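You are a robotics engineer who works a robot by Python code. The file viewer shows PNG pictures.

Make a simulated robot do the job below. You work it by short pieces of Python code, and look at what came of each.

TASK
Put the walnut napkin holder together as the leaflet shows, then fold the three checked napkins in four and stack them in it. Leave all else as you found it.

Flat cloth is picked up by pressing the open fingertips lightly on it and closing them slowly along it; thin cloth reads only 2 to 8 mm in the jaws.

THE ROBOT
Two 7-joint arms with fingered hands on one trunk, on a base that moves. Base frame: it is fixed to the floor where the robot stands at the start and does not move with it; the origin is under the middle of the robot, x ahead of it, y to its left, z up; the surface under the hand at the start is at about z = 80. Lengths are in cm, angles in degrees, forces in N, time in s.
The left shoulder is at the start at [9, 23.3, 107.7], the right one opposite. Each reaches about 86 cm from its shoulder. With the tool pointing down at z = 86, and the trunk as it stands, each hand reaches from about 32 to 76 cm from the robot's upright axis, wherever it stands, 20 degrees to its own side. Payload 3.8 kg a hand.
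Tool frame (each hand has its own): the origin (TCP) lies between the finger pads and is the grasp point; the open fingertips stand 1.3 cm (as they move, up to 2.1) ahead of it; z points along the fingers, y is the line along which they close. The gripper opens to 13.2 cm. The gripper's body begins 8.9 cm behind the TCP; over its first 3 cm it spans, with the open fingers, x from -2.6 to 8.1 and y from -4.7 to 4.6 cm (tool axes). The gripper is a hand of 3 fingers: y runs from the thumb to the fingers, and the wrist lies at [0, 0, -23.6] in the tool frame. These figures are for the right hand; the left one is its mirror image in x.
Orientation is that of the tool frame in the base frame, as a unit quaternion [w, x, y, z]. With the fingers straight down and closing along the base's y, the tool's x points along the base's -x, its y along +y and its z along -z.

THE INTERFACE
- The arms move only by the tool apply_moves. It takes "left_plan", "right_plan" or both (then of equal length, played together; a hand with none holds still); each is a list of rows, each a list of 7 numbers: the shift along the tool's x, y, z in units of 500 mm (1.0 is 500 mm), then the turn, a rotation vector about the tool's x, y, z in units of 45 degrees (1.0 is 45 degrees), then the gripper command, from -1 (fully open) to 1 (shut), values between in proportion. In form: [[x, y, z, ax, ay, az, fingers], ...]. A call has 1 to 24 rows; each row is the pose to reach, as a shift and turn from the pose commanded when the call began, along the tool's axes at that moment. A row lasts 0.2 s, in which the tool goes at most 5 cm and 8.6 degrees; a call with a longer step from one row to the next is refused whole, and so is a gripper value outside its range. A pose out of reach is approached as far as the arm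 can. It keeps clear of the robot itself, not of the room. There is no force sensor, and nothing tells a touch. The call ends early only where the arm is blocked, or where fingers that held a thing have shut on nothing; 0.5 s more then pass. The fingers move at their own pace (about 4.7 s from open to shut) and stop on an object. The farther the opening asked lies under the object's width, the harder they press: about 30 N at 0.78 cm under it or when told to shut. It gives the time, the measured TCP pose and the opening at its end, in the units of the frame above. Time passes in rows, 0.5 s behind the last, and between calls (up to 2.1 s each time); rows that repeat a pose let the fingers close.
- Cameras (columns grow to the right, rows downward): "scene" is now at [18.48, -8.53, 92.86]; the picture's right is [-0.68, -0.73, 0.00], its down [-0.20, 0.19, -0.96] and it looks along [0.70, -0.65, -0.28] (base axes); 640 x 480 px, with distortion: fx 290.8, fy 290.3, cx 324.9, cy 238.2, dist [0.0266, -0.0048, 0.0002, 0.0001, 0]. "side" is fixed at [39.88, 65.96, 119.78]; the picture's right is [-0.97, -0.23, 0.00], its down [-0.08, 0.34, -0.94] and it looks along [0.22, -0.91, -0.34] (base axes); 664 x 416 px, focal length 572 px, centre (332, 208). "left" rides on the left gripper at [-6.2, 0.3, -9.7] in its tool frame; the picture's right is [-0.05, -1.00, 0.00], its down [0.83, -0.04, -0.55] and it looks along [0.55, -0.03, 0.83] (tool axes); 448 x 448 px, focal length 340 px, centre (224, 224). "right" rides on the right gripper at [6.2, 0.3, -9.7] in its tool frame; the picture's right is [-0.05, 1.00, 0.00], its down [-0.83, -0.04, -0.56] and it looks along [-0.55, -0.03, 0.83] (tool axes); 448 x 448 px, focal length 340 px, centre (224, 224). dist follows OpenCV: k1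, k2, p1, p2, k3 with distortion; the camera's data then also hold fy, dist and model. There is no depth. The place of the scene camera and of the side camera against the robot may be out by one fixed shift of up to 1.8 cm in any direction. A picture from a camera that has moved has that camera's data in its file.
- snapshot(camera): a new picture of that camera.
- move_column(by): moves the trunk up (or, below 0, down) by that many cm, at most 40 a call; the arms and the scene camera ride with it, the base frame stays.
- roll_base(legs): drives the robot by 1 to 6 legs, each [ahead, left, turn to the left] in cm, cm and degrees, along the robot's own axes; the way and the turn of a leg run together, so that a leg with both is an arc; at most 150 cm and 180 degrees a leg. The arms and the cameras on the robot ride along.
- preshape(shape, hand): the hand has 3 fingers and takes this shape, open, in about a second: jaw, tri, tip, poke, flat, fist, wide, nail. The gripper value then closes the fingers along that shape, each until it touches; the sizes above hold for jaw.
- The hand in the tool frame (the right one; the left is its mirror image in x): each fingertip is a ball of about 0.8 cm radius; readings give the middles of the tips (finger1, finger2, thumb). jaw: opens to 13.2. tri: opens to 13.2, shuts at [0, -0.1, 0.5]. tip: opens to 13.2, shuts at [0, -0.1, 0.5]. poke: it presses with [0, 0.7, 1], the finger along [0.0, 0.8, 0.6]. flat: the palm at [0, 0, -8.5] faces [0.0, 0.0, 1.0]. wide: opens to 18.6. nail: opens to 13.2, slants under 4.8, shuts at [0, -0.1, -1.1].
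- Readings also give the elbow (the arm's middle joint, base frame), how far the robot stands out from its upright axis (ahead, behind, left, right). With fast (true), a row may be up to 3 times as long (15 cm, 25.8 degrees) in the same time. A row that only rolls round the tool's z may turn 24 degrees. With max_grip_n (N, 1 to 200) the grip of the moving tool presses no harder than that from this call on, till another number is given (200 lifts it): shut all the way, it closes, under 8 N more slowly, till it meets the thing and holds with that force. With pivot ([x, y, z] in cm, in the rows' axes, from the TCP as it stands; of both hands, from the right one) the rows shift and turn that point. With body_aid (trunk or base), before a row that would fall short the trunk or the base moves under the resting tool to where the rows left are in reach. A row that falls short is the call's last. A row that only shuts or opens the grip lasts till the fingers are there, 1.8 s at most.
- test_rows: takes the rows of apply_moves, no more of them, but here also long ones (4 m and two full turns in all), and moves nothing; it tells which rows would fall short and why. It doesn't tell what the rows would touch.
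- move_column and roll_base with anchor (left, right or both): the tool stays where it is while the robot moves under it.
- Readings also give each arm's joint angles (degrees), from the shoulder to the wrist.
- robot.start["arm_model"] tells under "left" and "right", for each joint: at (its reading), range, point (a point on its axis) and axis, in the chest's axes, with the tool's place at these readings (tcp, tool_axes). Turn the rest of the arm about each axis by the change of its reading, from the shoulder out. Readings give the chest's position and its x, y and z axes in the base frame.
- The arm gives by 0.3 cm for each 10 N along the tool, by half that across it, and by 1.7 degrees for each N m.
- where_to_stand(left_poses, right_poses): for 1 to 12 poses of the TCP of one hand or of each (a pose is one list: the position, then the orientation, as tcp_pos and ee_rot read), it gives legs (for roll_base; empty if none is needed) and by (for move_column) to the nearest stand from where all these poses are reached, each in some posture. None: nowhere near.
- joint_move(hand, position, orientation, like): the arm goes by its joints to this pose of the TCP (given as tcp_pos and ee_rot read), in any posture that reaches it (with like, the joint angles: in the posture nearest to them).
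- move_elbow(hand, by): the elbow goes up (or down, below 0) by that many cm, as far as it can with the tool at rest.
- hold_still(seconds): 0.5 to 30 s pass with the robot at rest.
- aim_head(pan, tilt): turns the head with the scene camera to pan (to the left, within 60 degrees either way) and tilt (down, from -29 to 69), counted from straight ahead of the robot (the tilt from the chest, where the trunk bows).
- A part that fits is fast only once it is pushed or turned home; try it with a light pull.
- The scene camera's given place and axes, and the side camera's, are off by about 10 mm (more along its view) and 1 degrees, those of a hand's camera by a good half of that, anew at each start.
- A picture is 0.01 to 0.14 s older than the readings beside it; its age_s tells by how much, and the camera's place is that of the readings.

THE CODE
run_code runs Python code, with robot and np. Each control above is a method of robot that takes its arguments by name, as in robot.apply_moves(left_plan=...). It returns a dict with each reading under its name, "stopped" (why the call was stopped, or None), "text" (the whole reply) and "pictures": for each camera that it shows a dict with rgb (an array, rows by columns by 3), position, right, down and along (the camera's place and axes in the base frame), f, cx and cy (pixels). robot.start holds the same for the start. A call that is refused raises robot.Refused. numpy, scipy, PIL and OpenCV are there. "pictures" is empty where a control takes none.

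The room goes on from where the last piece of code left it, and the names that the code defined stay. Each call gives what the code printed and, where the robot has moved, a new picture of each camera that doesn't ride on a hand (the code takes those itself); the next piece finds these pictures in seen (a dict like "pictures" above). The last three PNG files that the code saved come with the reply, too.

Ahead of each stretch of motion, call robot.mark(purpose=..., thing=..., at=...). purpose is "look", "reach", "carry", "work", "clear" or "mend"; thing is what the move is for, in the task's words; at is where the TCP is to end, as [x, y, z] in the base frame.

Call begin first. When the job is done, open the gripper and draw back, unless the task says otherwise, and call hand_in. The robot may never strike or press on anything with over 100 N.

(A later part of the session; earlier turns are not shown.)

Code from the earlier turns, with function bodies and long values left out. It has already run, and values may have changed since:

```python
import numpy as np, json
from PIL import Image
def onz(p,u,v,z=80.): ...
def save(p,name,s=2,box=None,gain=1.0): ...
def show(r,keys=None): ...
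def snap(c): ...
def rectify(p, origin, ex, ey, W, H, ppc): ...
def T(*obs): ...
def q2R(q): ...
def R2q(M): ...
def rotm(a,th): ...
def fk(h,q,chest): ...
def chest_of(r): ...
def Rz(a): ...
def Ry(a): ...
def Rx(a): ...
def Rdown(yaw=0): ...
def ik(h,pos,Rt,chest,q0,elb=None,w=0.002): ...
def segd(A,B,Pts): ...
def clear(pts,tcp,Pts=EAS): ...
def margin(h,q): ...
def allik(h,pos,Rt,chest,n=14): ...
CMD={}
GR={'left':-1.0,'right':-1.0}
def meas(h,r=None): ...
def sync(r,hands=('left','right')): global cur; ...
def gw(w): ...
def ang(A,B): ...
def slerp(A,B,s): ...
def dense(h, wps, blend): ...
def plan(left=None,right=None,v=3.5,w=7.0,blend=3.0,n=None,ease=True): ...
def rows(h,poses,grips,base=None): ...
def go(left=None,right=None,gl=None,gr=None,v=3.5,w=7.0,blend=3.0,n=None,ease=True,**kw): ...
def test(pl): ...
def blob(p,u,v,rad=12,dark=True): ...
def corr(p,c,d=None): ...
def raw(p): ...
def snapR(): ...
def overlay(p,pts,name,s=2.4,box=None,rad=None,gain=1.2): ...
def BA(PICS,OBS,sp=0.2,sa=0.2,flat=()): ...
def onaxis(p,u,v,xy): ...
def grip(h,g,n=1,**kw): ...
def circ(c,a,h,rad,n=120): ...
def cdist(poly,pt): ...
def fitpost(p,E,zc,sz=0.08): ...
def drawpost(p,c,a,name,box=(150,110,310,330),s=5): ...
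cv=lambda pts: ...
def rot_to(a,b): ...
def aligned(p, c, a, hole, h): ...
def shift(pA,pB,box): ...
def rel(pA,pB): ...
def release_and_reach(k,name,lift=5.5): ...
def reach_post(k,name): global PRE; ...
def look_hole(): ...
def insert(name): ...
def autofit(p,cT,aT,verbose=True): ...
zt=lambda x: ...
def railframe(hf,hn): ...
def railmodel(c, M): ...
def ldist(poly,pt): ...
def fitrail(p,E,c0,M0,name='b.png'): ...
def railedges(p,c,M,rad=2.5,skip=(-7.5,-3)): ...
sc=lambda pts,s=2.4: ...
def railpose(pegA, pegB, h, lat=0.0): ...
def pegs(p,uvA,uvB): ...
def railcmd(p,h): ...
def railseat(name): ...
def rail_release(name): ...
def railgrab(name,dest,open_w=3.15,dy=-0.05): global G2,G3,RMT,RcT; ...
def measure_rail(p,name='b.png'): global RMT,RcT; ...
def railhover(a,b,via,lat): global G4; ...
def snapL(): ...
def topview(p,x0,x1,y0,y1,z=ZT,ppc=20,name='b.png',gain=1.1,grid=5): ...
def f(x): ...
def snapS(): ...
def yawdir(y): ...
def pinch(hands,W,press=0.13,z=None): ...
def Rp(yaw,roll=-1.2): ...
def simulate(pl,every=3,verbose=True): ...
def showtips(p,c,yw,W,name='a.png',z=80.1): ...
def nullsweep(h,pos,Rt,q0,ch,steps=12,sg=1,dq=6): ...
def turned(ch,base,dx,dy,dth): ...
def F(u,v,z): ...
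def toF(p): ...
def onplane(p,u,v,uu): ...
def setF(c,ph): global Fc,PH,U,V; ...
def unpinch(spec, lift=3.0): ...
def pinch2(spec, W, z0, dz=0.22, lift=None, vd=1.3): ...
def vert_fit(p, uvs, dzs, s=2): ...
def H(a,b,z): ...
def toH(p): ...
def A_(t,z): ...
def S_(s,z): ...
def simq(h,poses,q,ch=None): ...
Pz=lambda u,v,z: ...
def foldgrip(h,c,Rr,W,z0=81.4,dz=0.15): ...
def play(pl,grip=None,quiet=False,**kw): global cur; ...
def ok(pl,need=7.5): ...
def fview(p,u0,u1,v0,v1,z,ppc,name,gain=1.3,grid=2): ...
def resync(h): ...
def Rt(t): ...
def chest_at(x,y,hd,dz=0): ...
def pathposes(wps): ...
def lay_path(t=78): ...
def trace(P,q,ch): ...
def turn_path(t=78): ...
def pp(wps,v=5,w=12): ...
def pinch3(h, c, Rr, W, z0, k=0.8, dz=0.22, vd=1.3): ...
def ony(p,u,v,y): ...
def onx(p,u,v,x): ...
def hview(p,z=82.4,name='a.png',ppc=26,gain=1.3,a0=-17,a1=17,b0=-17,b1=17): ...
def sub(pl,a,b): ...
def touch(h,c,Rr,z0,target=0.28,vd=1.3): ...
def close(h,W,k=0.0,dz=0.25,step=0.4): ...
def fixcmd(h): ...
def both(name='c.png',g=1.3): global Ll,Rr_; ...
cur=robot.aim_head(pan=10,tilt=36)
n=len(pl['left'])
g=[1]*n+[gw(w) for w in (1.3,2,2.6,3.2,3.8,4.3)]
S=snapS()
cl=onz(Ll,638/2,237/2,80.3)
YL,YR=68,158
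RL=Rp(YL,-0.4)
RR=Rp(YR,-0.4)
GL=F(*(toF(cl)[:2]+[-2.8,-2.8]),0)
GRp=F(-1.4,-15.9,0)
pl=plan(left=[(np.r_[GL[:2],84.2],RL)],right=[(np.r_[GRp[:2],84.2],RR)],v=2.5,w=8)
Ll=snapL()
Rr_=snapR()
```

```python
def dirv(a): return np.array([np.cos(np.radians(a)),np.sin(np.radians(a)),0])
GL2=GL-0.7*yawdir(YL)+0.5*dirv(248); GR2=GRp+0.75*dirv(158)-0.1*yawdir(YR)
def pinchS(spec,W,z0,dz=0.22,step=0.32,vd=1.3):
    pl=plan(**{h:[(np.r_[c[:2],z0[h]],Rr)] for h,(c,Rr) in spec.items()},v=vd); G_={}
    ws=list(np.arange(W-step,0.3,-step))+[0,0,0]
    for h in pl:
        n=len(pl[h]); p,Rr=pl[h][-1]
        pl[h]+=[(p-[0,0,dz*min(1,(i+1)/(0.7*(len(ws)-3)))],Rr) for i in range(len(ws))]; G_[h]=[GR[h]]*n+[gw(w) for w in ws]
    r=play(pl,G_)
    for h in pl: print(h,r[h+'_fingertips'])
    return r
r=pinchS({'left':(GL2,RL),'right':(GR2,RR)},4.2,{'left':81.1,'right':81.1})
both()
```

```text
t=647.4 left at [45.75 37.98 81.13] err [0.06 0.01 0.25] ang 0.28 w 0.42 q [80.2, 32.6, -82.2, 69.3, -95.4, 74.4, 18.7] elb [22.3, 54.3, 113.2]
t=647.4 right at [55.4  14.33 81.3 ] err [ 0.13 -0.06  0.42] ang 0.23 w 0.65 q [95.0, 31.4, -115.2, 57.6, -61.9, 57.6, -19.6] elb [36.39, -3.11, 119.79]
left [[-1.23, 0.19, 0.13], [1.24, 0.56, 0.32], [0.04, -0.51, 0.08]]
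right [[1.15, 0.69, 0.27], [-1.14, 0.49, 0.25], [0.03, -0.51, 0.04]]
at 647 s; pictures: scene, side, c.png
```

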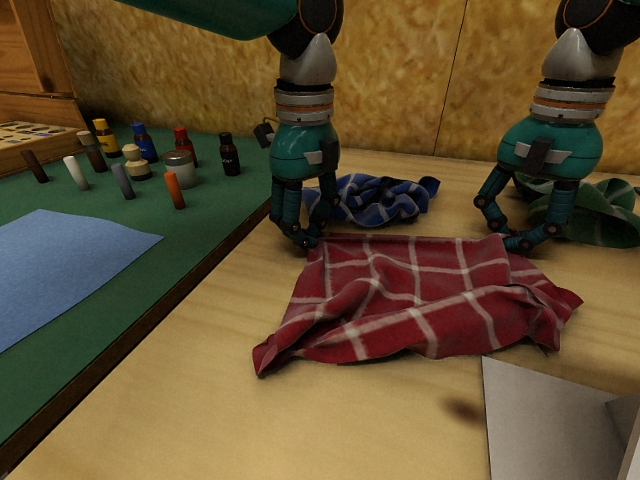

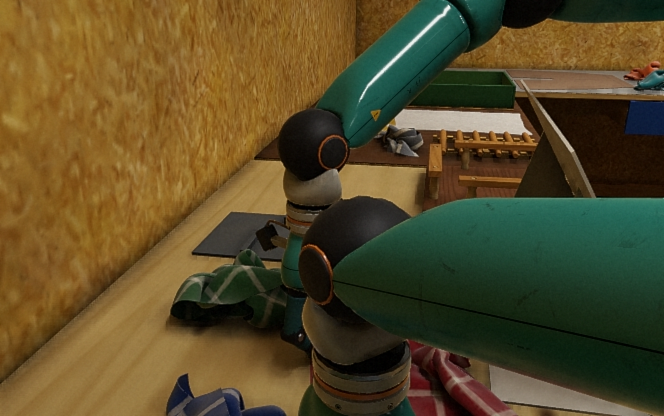

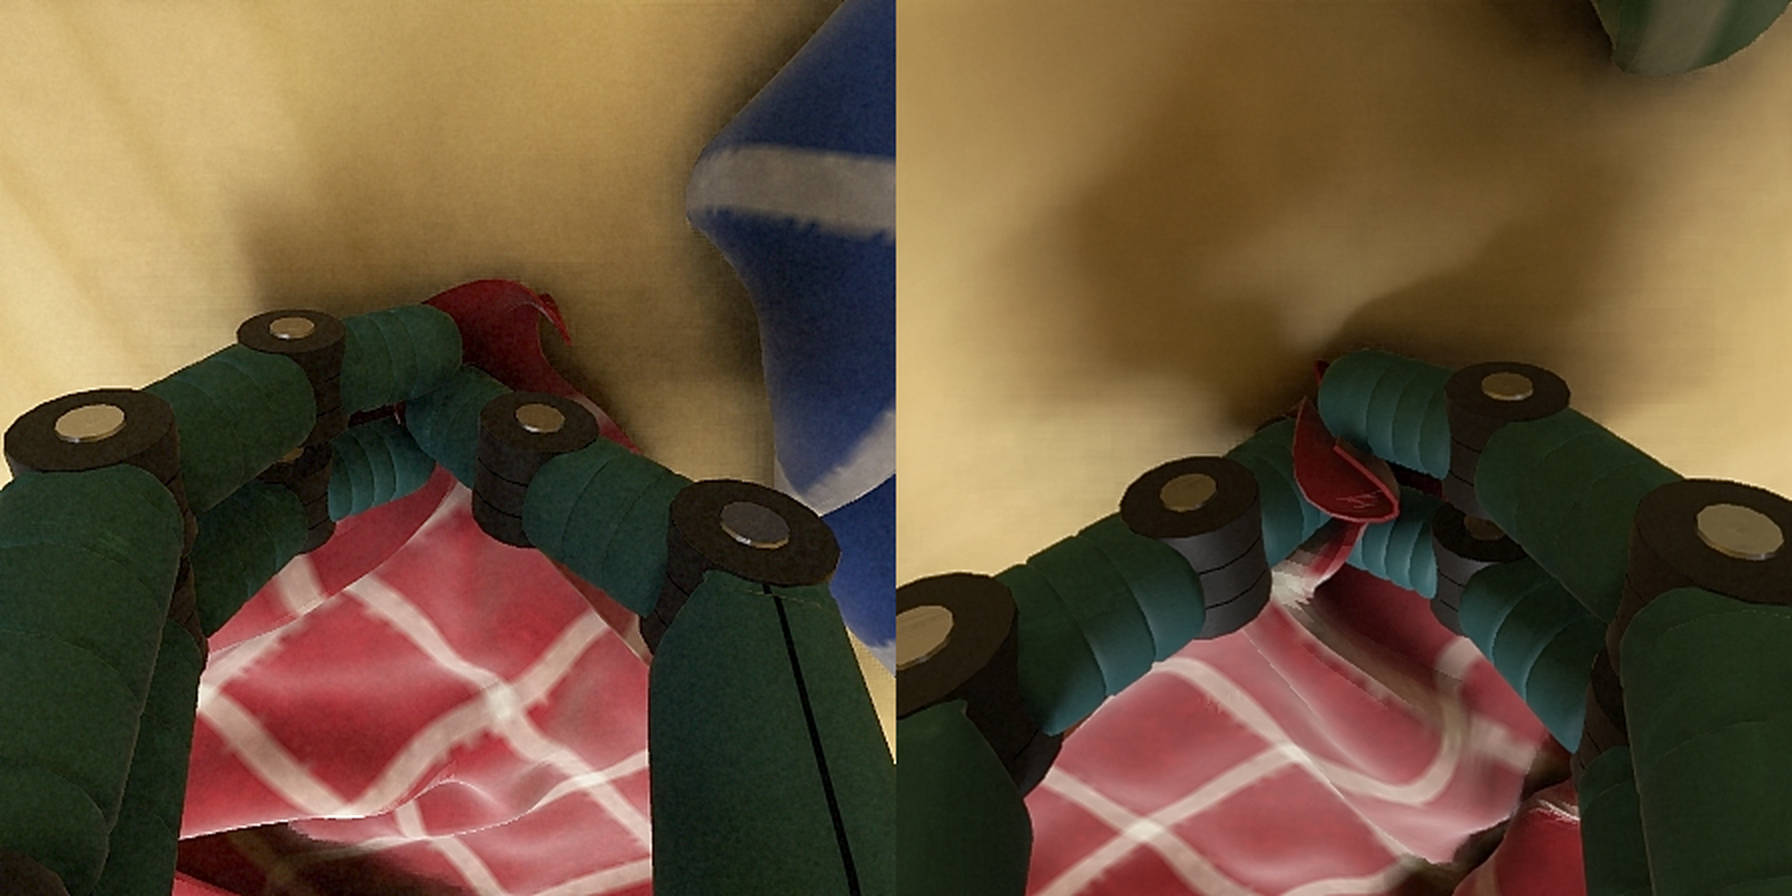

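```python
robot.mark(purpose='work',thing='red checked napkin (first fold)',at=list(map(float,F(-3,0,112))))
RL=Rp(YL,0); RR=Rp(YR,0)
print(toF(CMD['left'][0]),toF(CMD['right'][0]))
pl=plan(left=[(F(-1.8,9.8,84.5),RL),(F(-5,11,98),RL),(F(-3,12,111.5),RL)],right=[(F(-2.1,-14.8,84.5),RR),(F(-5,-13,98),RR),(F(-3,-12,111.5),RR)],v=2.8,blend=3)
if ok(pl): play(pl)
S=snapS(); save(S,'a.png',3,box=(240,0,640,280),gain=1.5); both(); print(cur['left_fingertips'],cur['right_fingertips'])
```

```text
[-1.5 10.2 80.9] [ -1.9 -15.3  80.9]
left end q [104.  46. -70.  78. -77. 101.  21.] elbow [ 20.  57. 129.] wrist [ 44.  39. 135.] min clear [39.6 26.2 24.7] margin 14 ik err 0.0
right end q [ 123.   41. -109.   64.  -52.   84.  -17.] elbow [ 32.  -5. 136.] wrist [ 53.  17. 135.] min clear [13.1 13.6 20.8] margin 31 ik err 0.0
t=650.4 left at [ 43.58  38.94 111.67] err [ 0.03 -0.13  0.17] ang 0.4 w 0.25 q [104.6, 46.0, -70.8, 77.8, -76.9, 100.7, 21.1] elb [20.4, 56.7, 129.3]
t=650.4 right at [ 52.9   16.92 111.76] err [-0.03 -0.06  0.26] ang 0.27 w 0.6 q [123.5, 41.5, -109.3, 64.2, -51.5, 84.0, -17.1] elb [32.21, -4.7, 136.72]
[[-1.23, 0.19, 0.13], [1.24, 0.56, 0.32], [0.04, -0.51, 0.08]] [[1.15, 0.69, 0.27], [-1.14, 0.49, 0.25], [0.03, -0.51, 0.04]]
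at 652 s; pictures: scene, side, a.png, c.png
```

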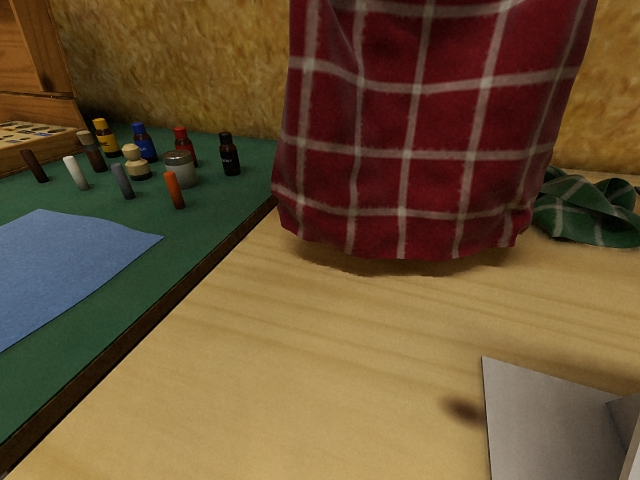

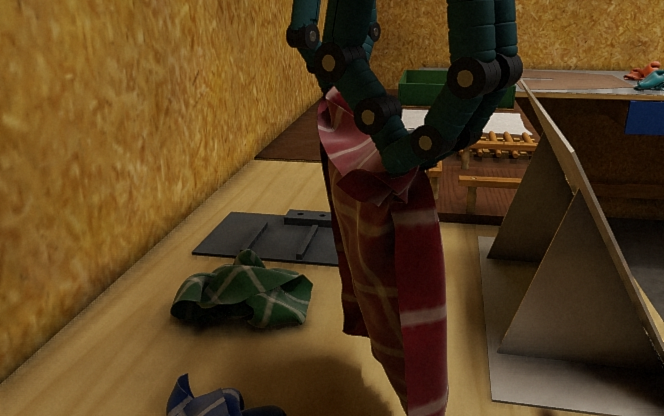

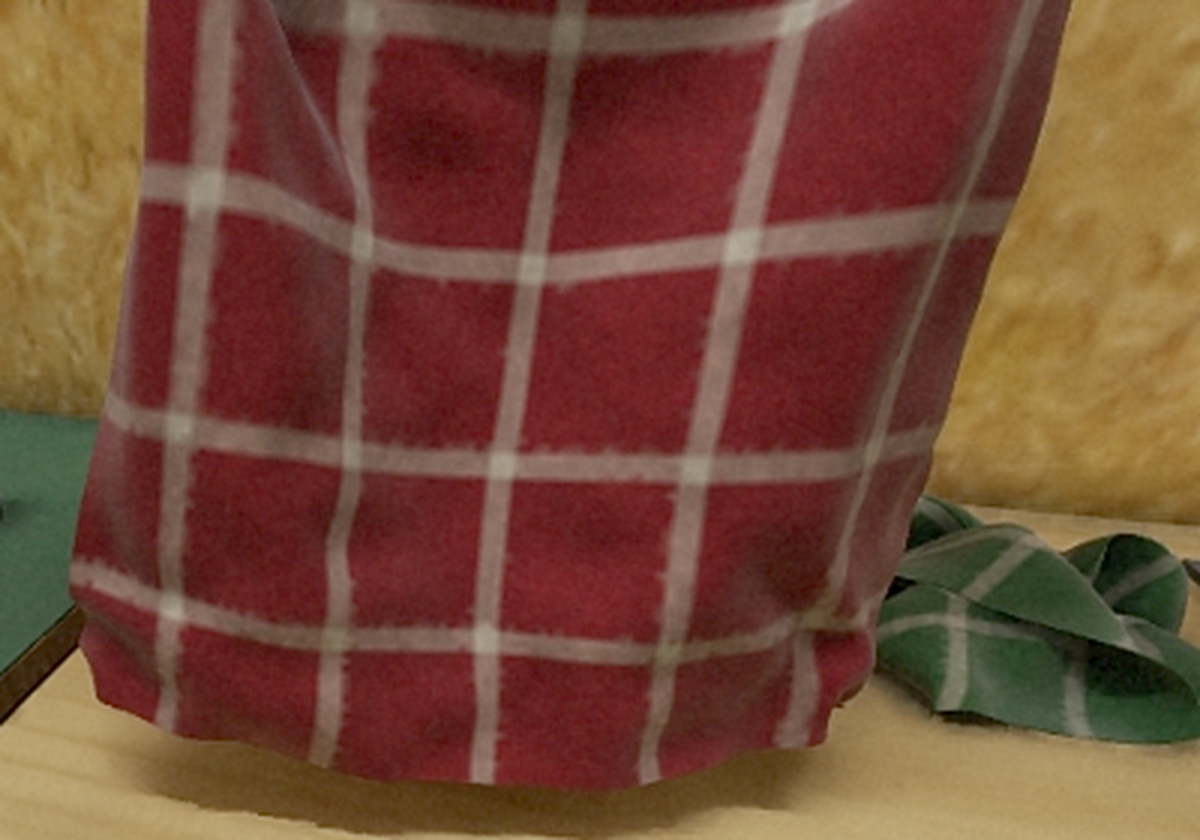

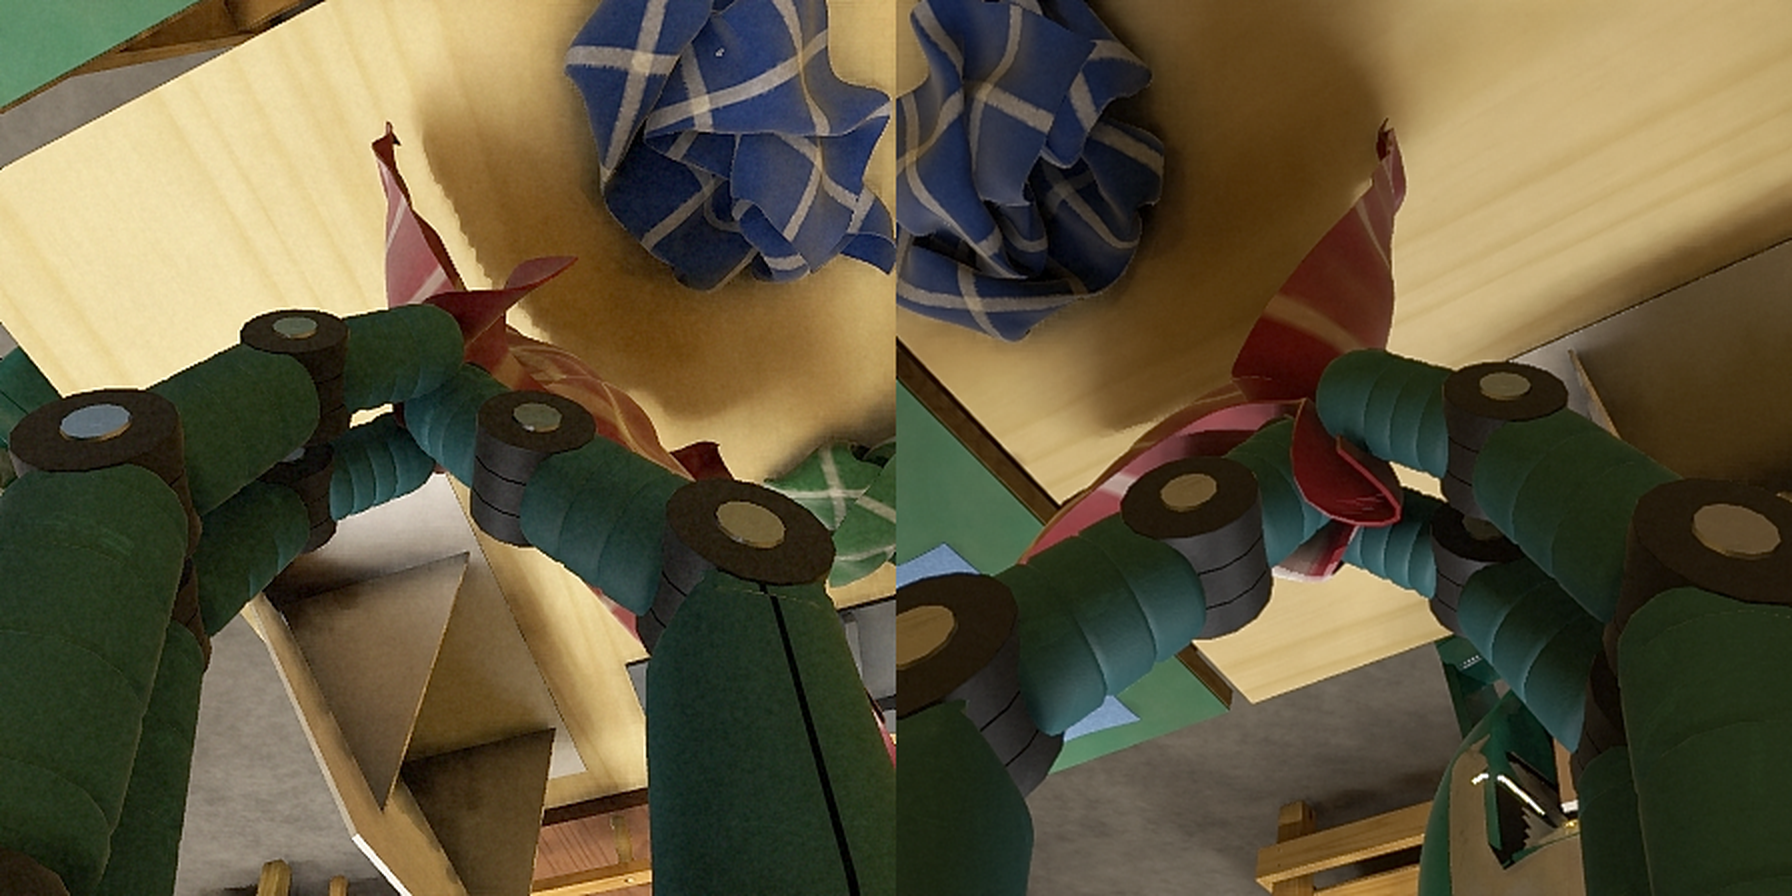

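```python
bl,e=T((S,240*3+98,697,3),(Ll,390,128,2)); print(toF(bl),e)
br,e=T((S,240*3+840,705,3),(Rr_,1388-896,122,2)); print(toF(br),e)
def two(path,hw=12,v0=0,**k): return plan(left=[(F(u,v0+hw,z),RL) for u,z in path],right=[(F(u,v0-hw,z),RR) for u,z in path],**k)
pl=two([(2.6,111),(2.2,107.3),(-4,102),(-10.5,96)],v=2.4,blend=2.5)
if ok(pl): play(pl)
S=snapS(); SD=snap('side'); both(); fview(S,-20,8,-22,22,80.3,25,'b.png')
```

```text
[-4.5 14.1 83.8] [0.01, 0.01]
[ -3.9 -15.   83.3] [0.4, 0.4]
left end q [ 90.  49. -76. 103. -87.  85.  38.] elbow [ 19.  60. 122.] wrist [ 37.  36. 120.] min clear [42.5 24.5 21.3] margin 14 ik err 0.0
right end q [ 117.   48. -117.   95.  -62.   59.   -1.] elbow [ 33.  -9. 134.] wrist [ 46.  14. 120.] min clear [21.7 19.3 15.1] margin 25 ik err 0.01
t=656.5 left at [36.68 36.11 96.13] err [ 0.03 -0.03  0.13] ang 0.26 w 0.28 q [90.0, 49.1, -75.8, 103.5, -87.5, 85.6, 38.2] elb [19.31, 60.41, 121.9]
t=656.5 right at [46.12 13.99 96.15] err [ 0.1  -0.06  0.15] ang 0.42 w 0.6 q [118.0, 47.8, -118.2, 94.8, -61.8, 58.7, -1.1] elb [33.3, -8.9, 134.09]
at 656 s; pictures: scene, side, c.png, b.png
```

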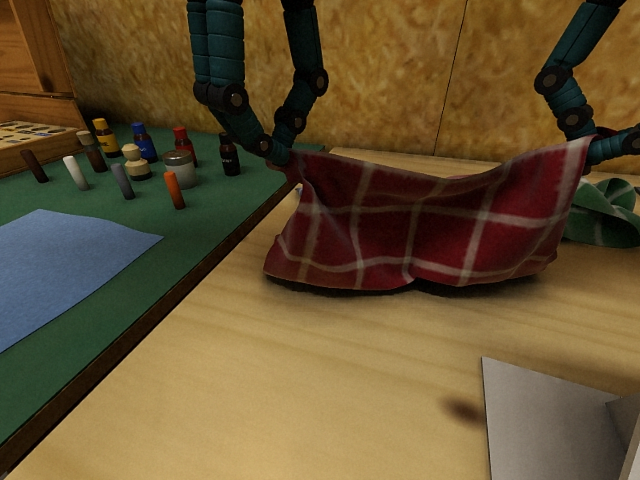

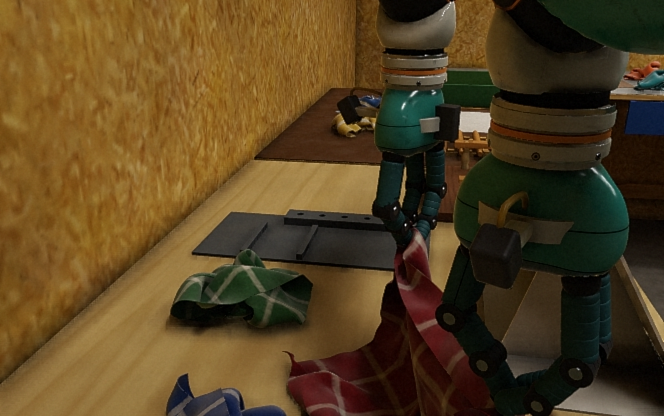

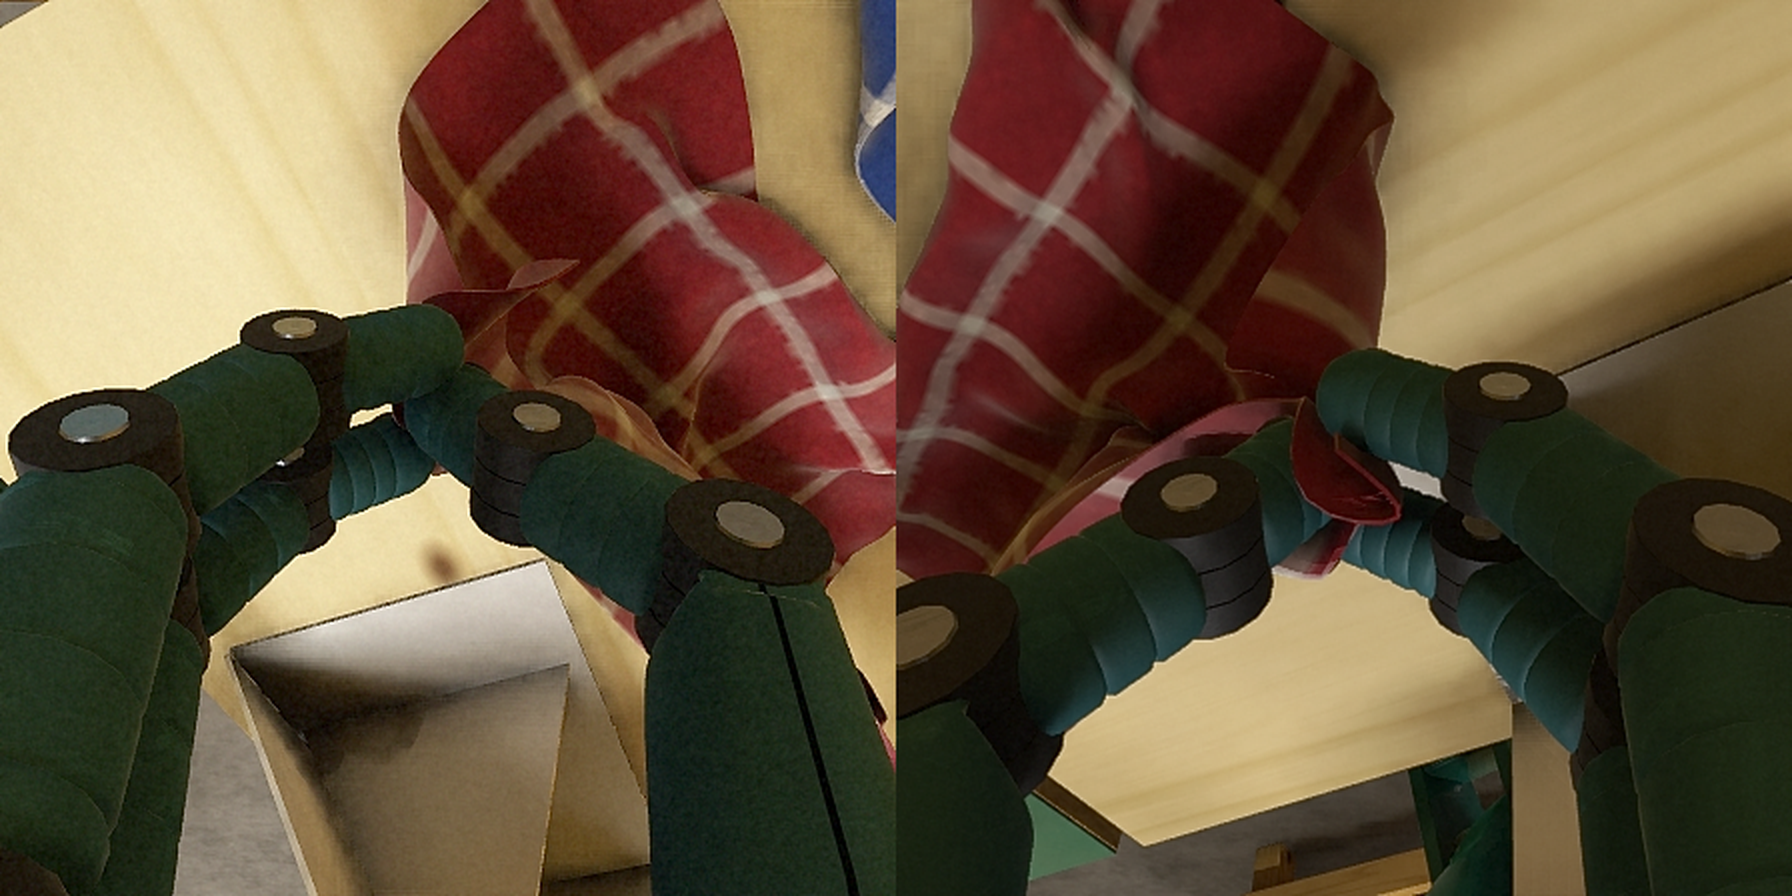

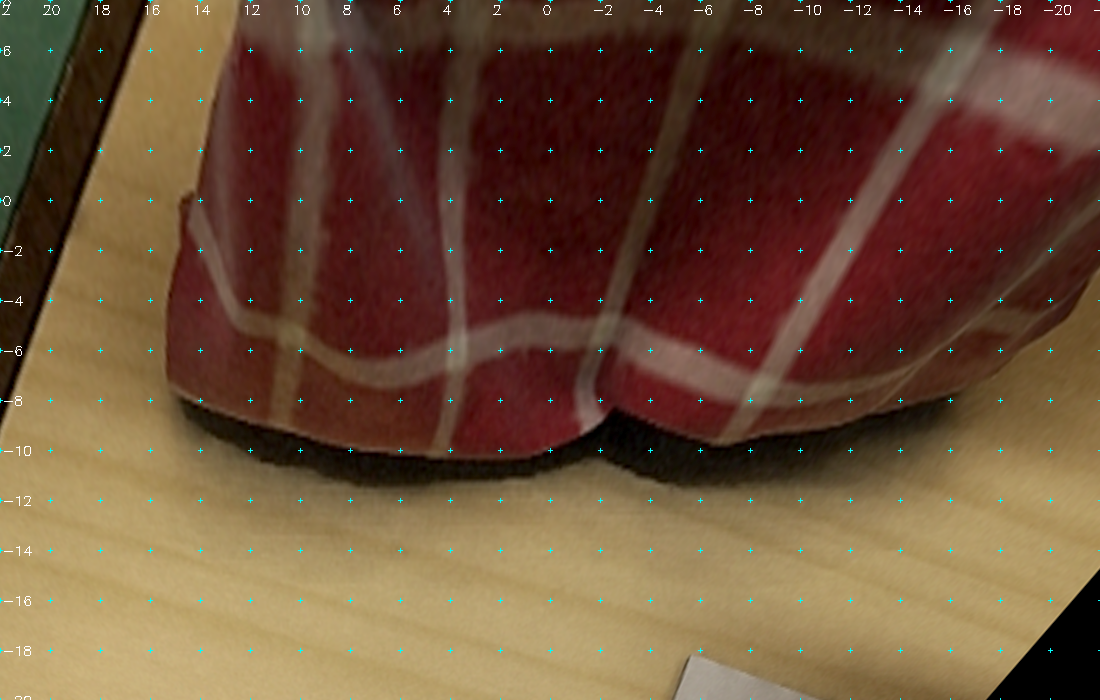

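```python
a=fview(Ll,-14,6,-4,20,80.4,36,None,1.5,1); b=fview(Rr_,-14,6,-20,4,80.4,36,None,1.5,1)
Image.fromarray(np.hstack([a,b])).save('a.png')
print(toF(onz(SD,288,352,81)),toF(onz(SD,287,385,80.3)))
```

```text
[ -0.3 -18.7  81. ] [  0.4 -13.6  80.3]
at 656 s; pictures: a.png
```

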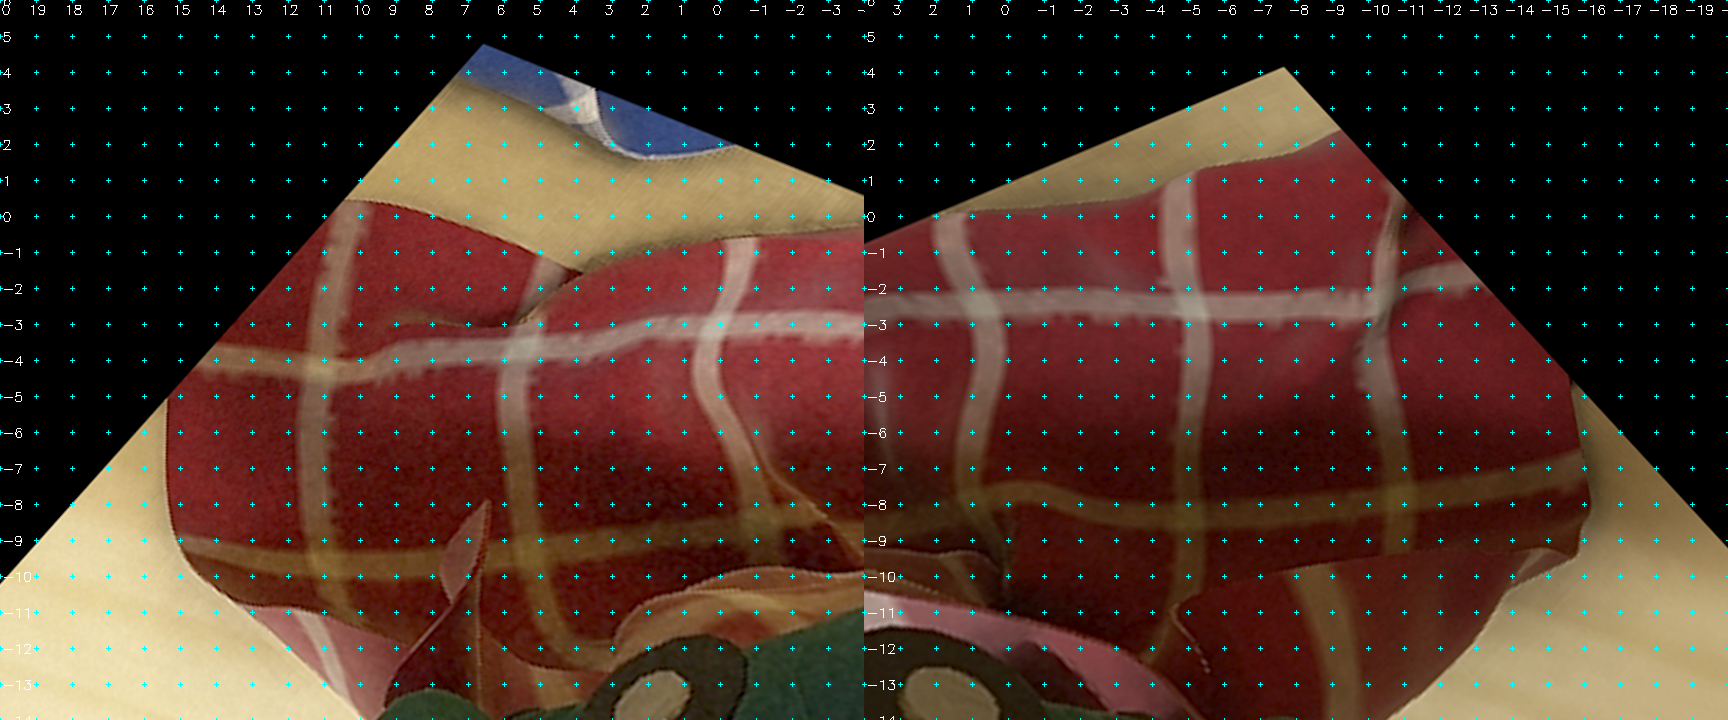

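```python
path=[(-14.6,92.6),(-10.3,91.2),(-6.0,87.8),(-3.2,84.0)]
pl=plan(left=[(F(u-0.7,12.3+0.1*i,z),RL) for i,(u,z) in enumerate(path)],right=[(F(u+0.8,-11.8,z),RR) for u,z in path],v=2.2,blend=1.8)
if ok(pl): play(pl)
S=snapS(); both(); fview(S,-20,8,-22,22,80.5,25,'b.png')
a=fview(Ll,-14,6,-4,20,80.4,36,None,1.5,1); b=fview(Rr_,-14,6,-20,4,80.4,36,None,1.5,1)
Image.fromarray(np.hstack([a,b])).save('a.png')
```

```text
left end q [ 81.  41. -81.  83. -95.  76.  25.] elbow [ 21.  58. 115.] wrist [ 42.  39. 108.] min clear [42.4 21.3 19.3] margin 30 ik err 0.0
right end q [ 100.   31. -116.   64.  -61.   57.  -14.] elbow [ 36.  -2. 122.] wrist [ 53.  17. 108.] min clear [14.6 14.7 13. ] margin 26 ik err 0.0
t=659.1 left at [42.53 39.27 84.1 ] err [ 0.04 -0.    0.1 ] ang 0.26 w 0.28 q [81.2, 41.2, -81.8, 83.7, -95.2, 75.5, 24.8] elb [20.6, 58.19, 115.39]
t=659.1 right at [53.54 17.34 84.19] err [ 0.14 -0.06  0.19] ang 0.33 w 0.6 q [99.8, 31.4, -115.1, 63.7, -62.3, 58.2, -13.3] elb [36.31, -2.29, 122.4]
at 659 s; pictures: scene, side, c.png, b.png, a.png
```

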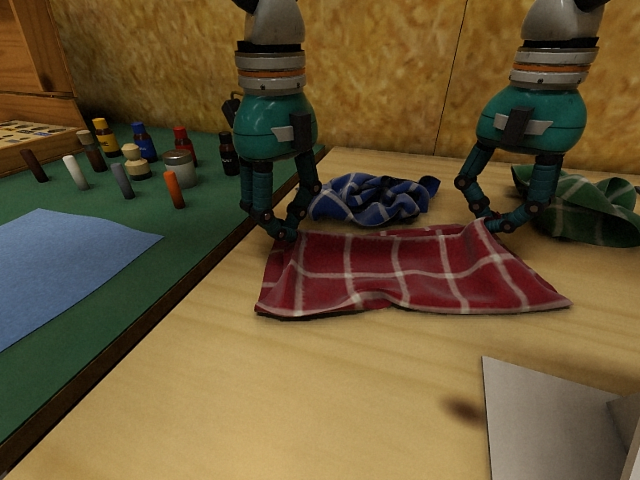

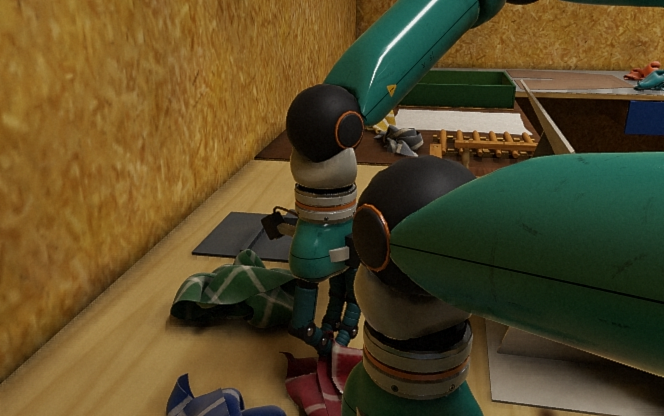

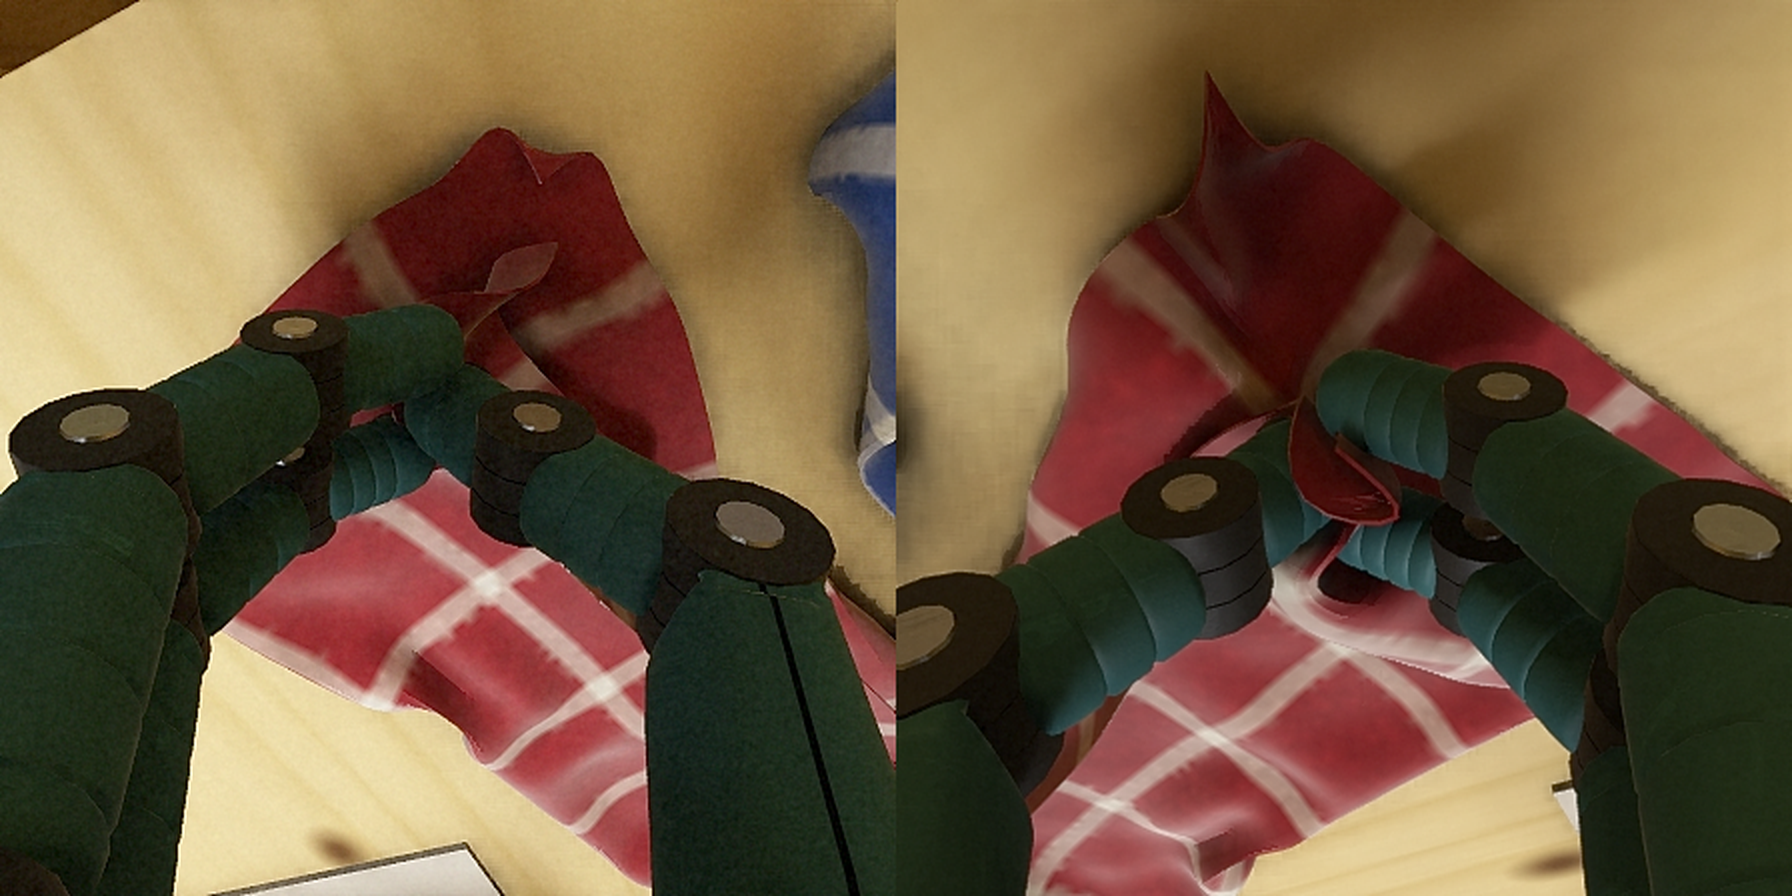

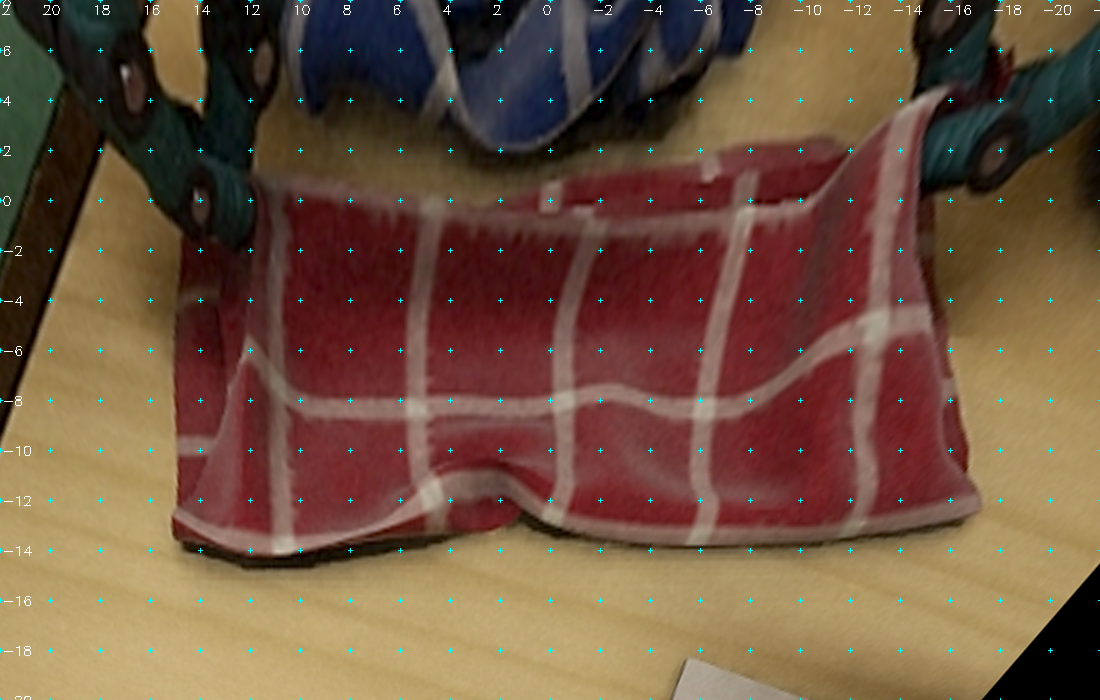

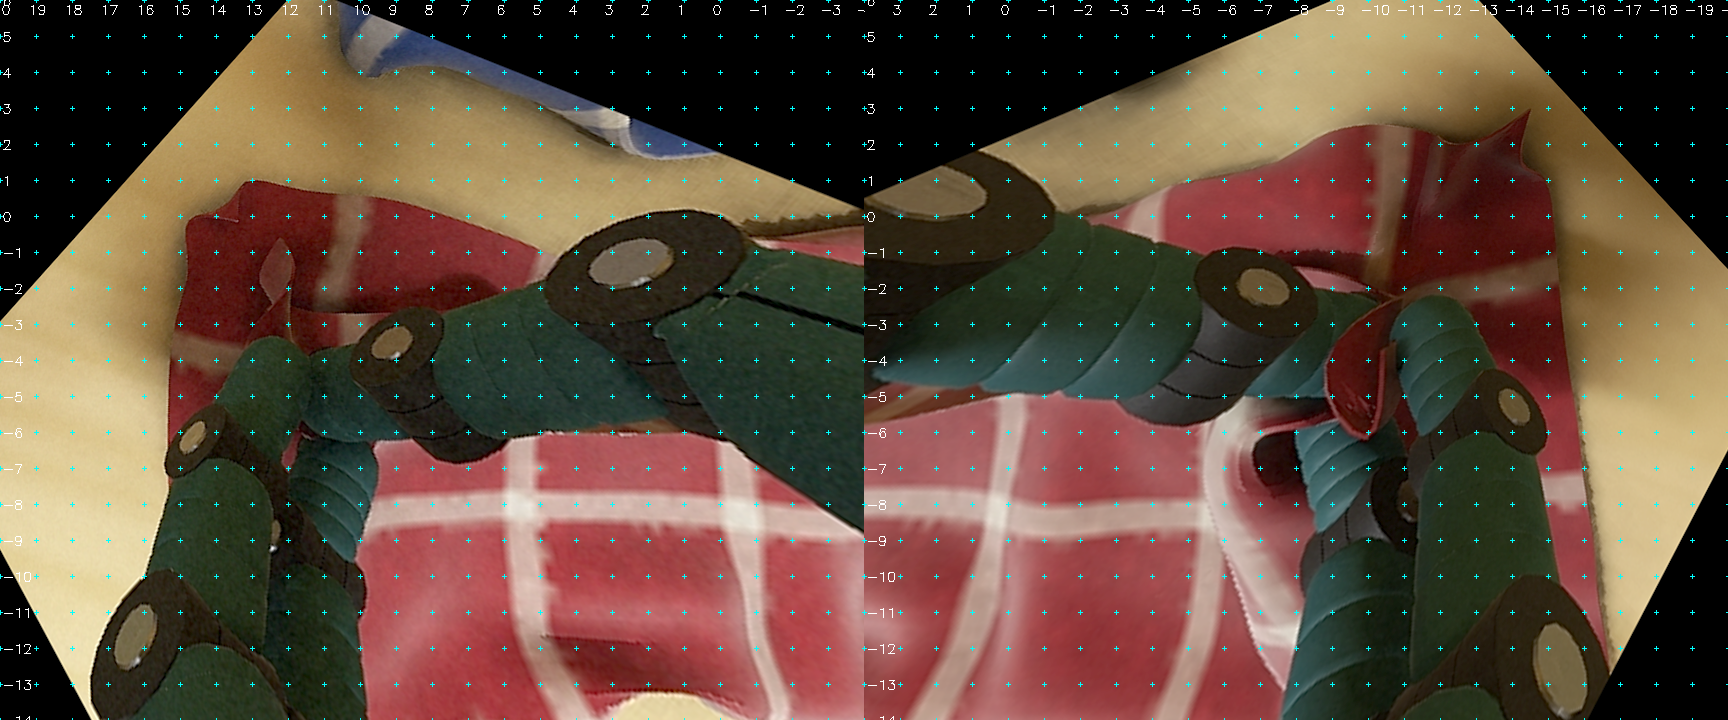

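```python
def spread(spec,W,lift=3.5,z_open=0.22):
    # spec: hand -> (pos with shut tips, R): open symmetrically on the cloth, then lift
    pl={};G_={}
    for h,(p,Rr) in spec.items():
        ws=np.linspace(1.3,W,7); P=[(p+[0,0,z_open*min(1,i/3)],Rr) for i in range(7)]; g=[gw(w) for w in ws]
        P.append(P[-1]); g.append(g[-1]); q=P[-1][0]
        for s in (0.3,1.0): P.append((q+[0,0,lift*s],Rr)); g.append(g[-1])
        pl[h]=P; G_[h]=g
    return play(pl,G_)
pl=plan(left=[(F(-1.6,12.6,84.6),RL),(F(-1.8,12.6,83.2),RL),(F(-3.2,12.5,81.2),RL)],right=[(F(-0.2,-11.7,84.6),RR),(F(-0.4,-11.7,83.2),RR),(F(-1.7,-11.5,81.3),RR)],v=1.3,blend=0.8)
play(pl)
robot.mark(purpose='clear',thing='red checked napkin',at=list(map(float,F(-1.7,-11.5,85))))
spread({'left':(F(-3.2,12.5,81.2),RL),'right':(F(-1.7,-11.5,81.3),RR)},4.4,lift=4.5)
S=snapS(); both(); fview(S,-20,8,-22,22,80.5,25,'b.png')
```

```text
t=660.6 left at [43.22 39.48 81.38] err [0.05 0.02 0.18] ang 0.32 w 0.28 q [79.2, 38.9, -82.6, 79.4, -96.7, 73.3, 22.8] elb [20.82, 57.39, 113.79]
t=660.6 right at [54.12 17.9  81.55] err [ 0.19 -0.05  0.25] ang 0.42 w 0.6 q [96.3, 28.1, -114.6, 58.0, -62.8, 57.7, -15.2] elb [36.19, -1.1, 119.9]
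t=665.0 left at [43.19 39.48 85.96] err [0.02 0.02 0.04] ang 0.24 w 4.38 q [82.5, 41.5, -80.7, 82.7, -93.8, 77.2, 23.6] elb [20.7, 58.2, 116.31]
t=665.0 right at [53.98 17.86 86.12] err [ 0.05 -0.09  0.1 ] ang 0.33 w 4.4 q [101.4, 31.1, -114.9, 62.4, -60.6, 60.1, -14.4] elb [36.08, -1.8, 123.32]
at 665 s; pictures: scene, side, c.png, b.png
```

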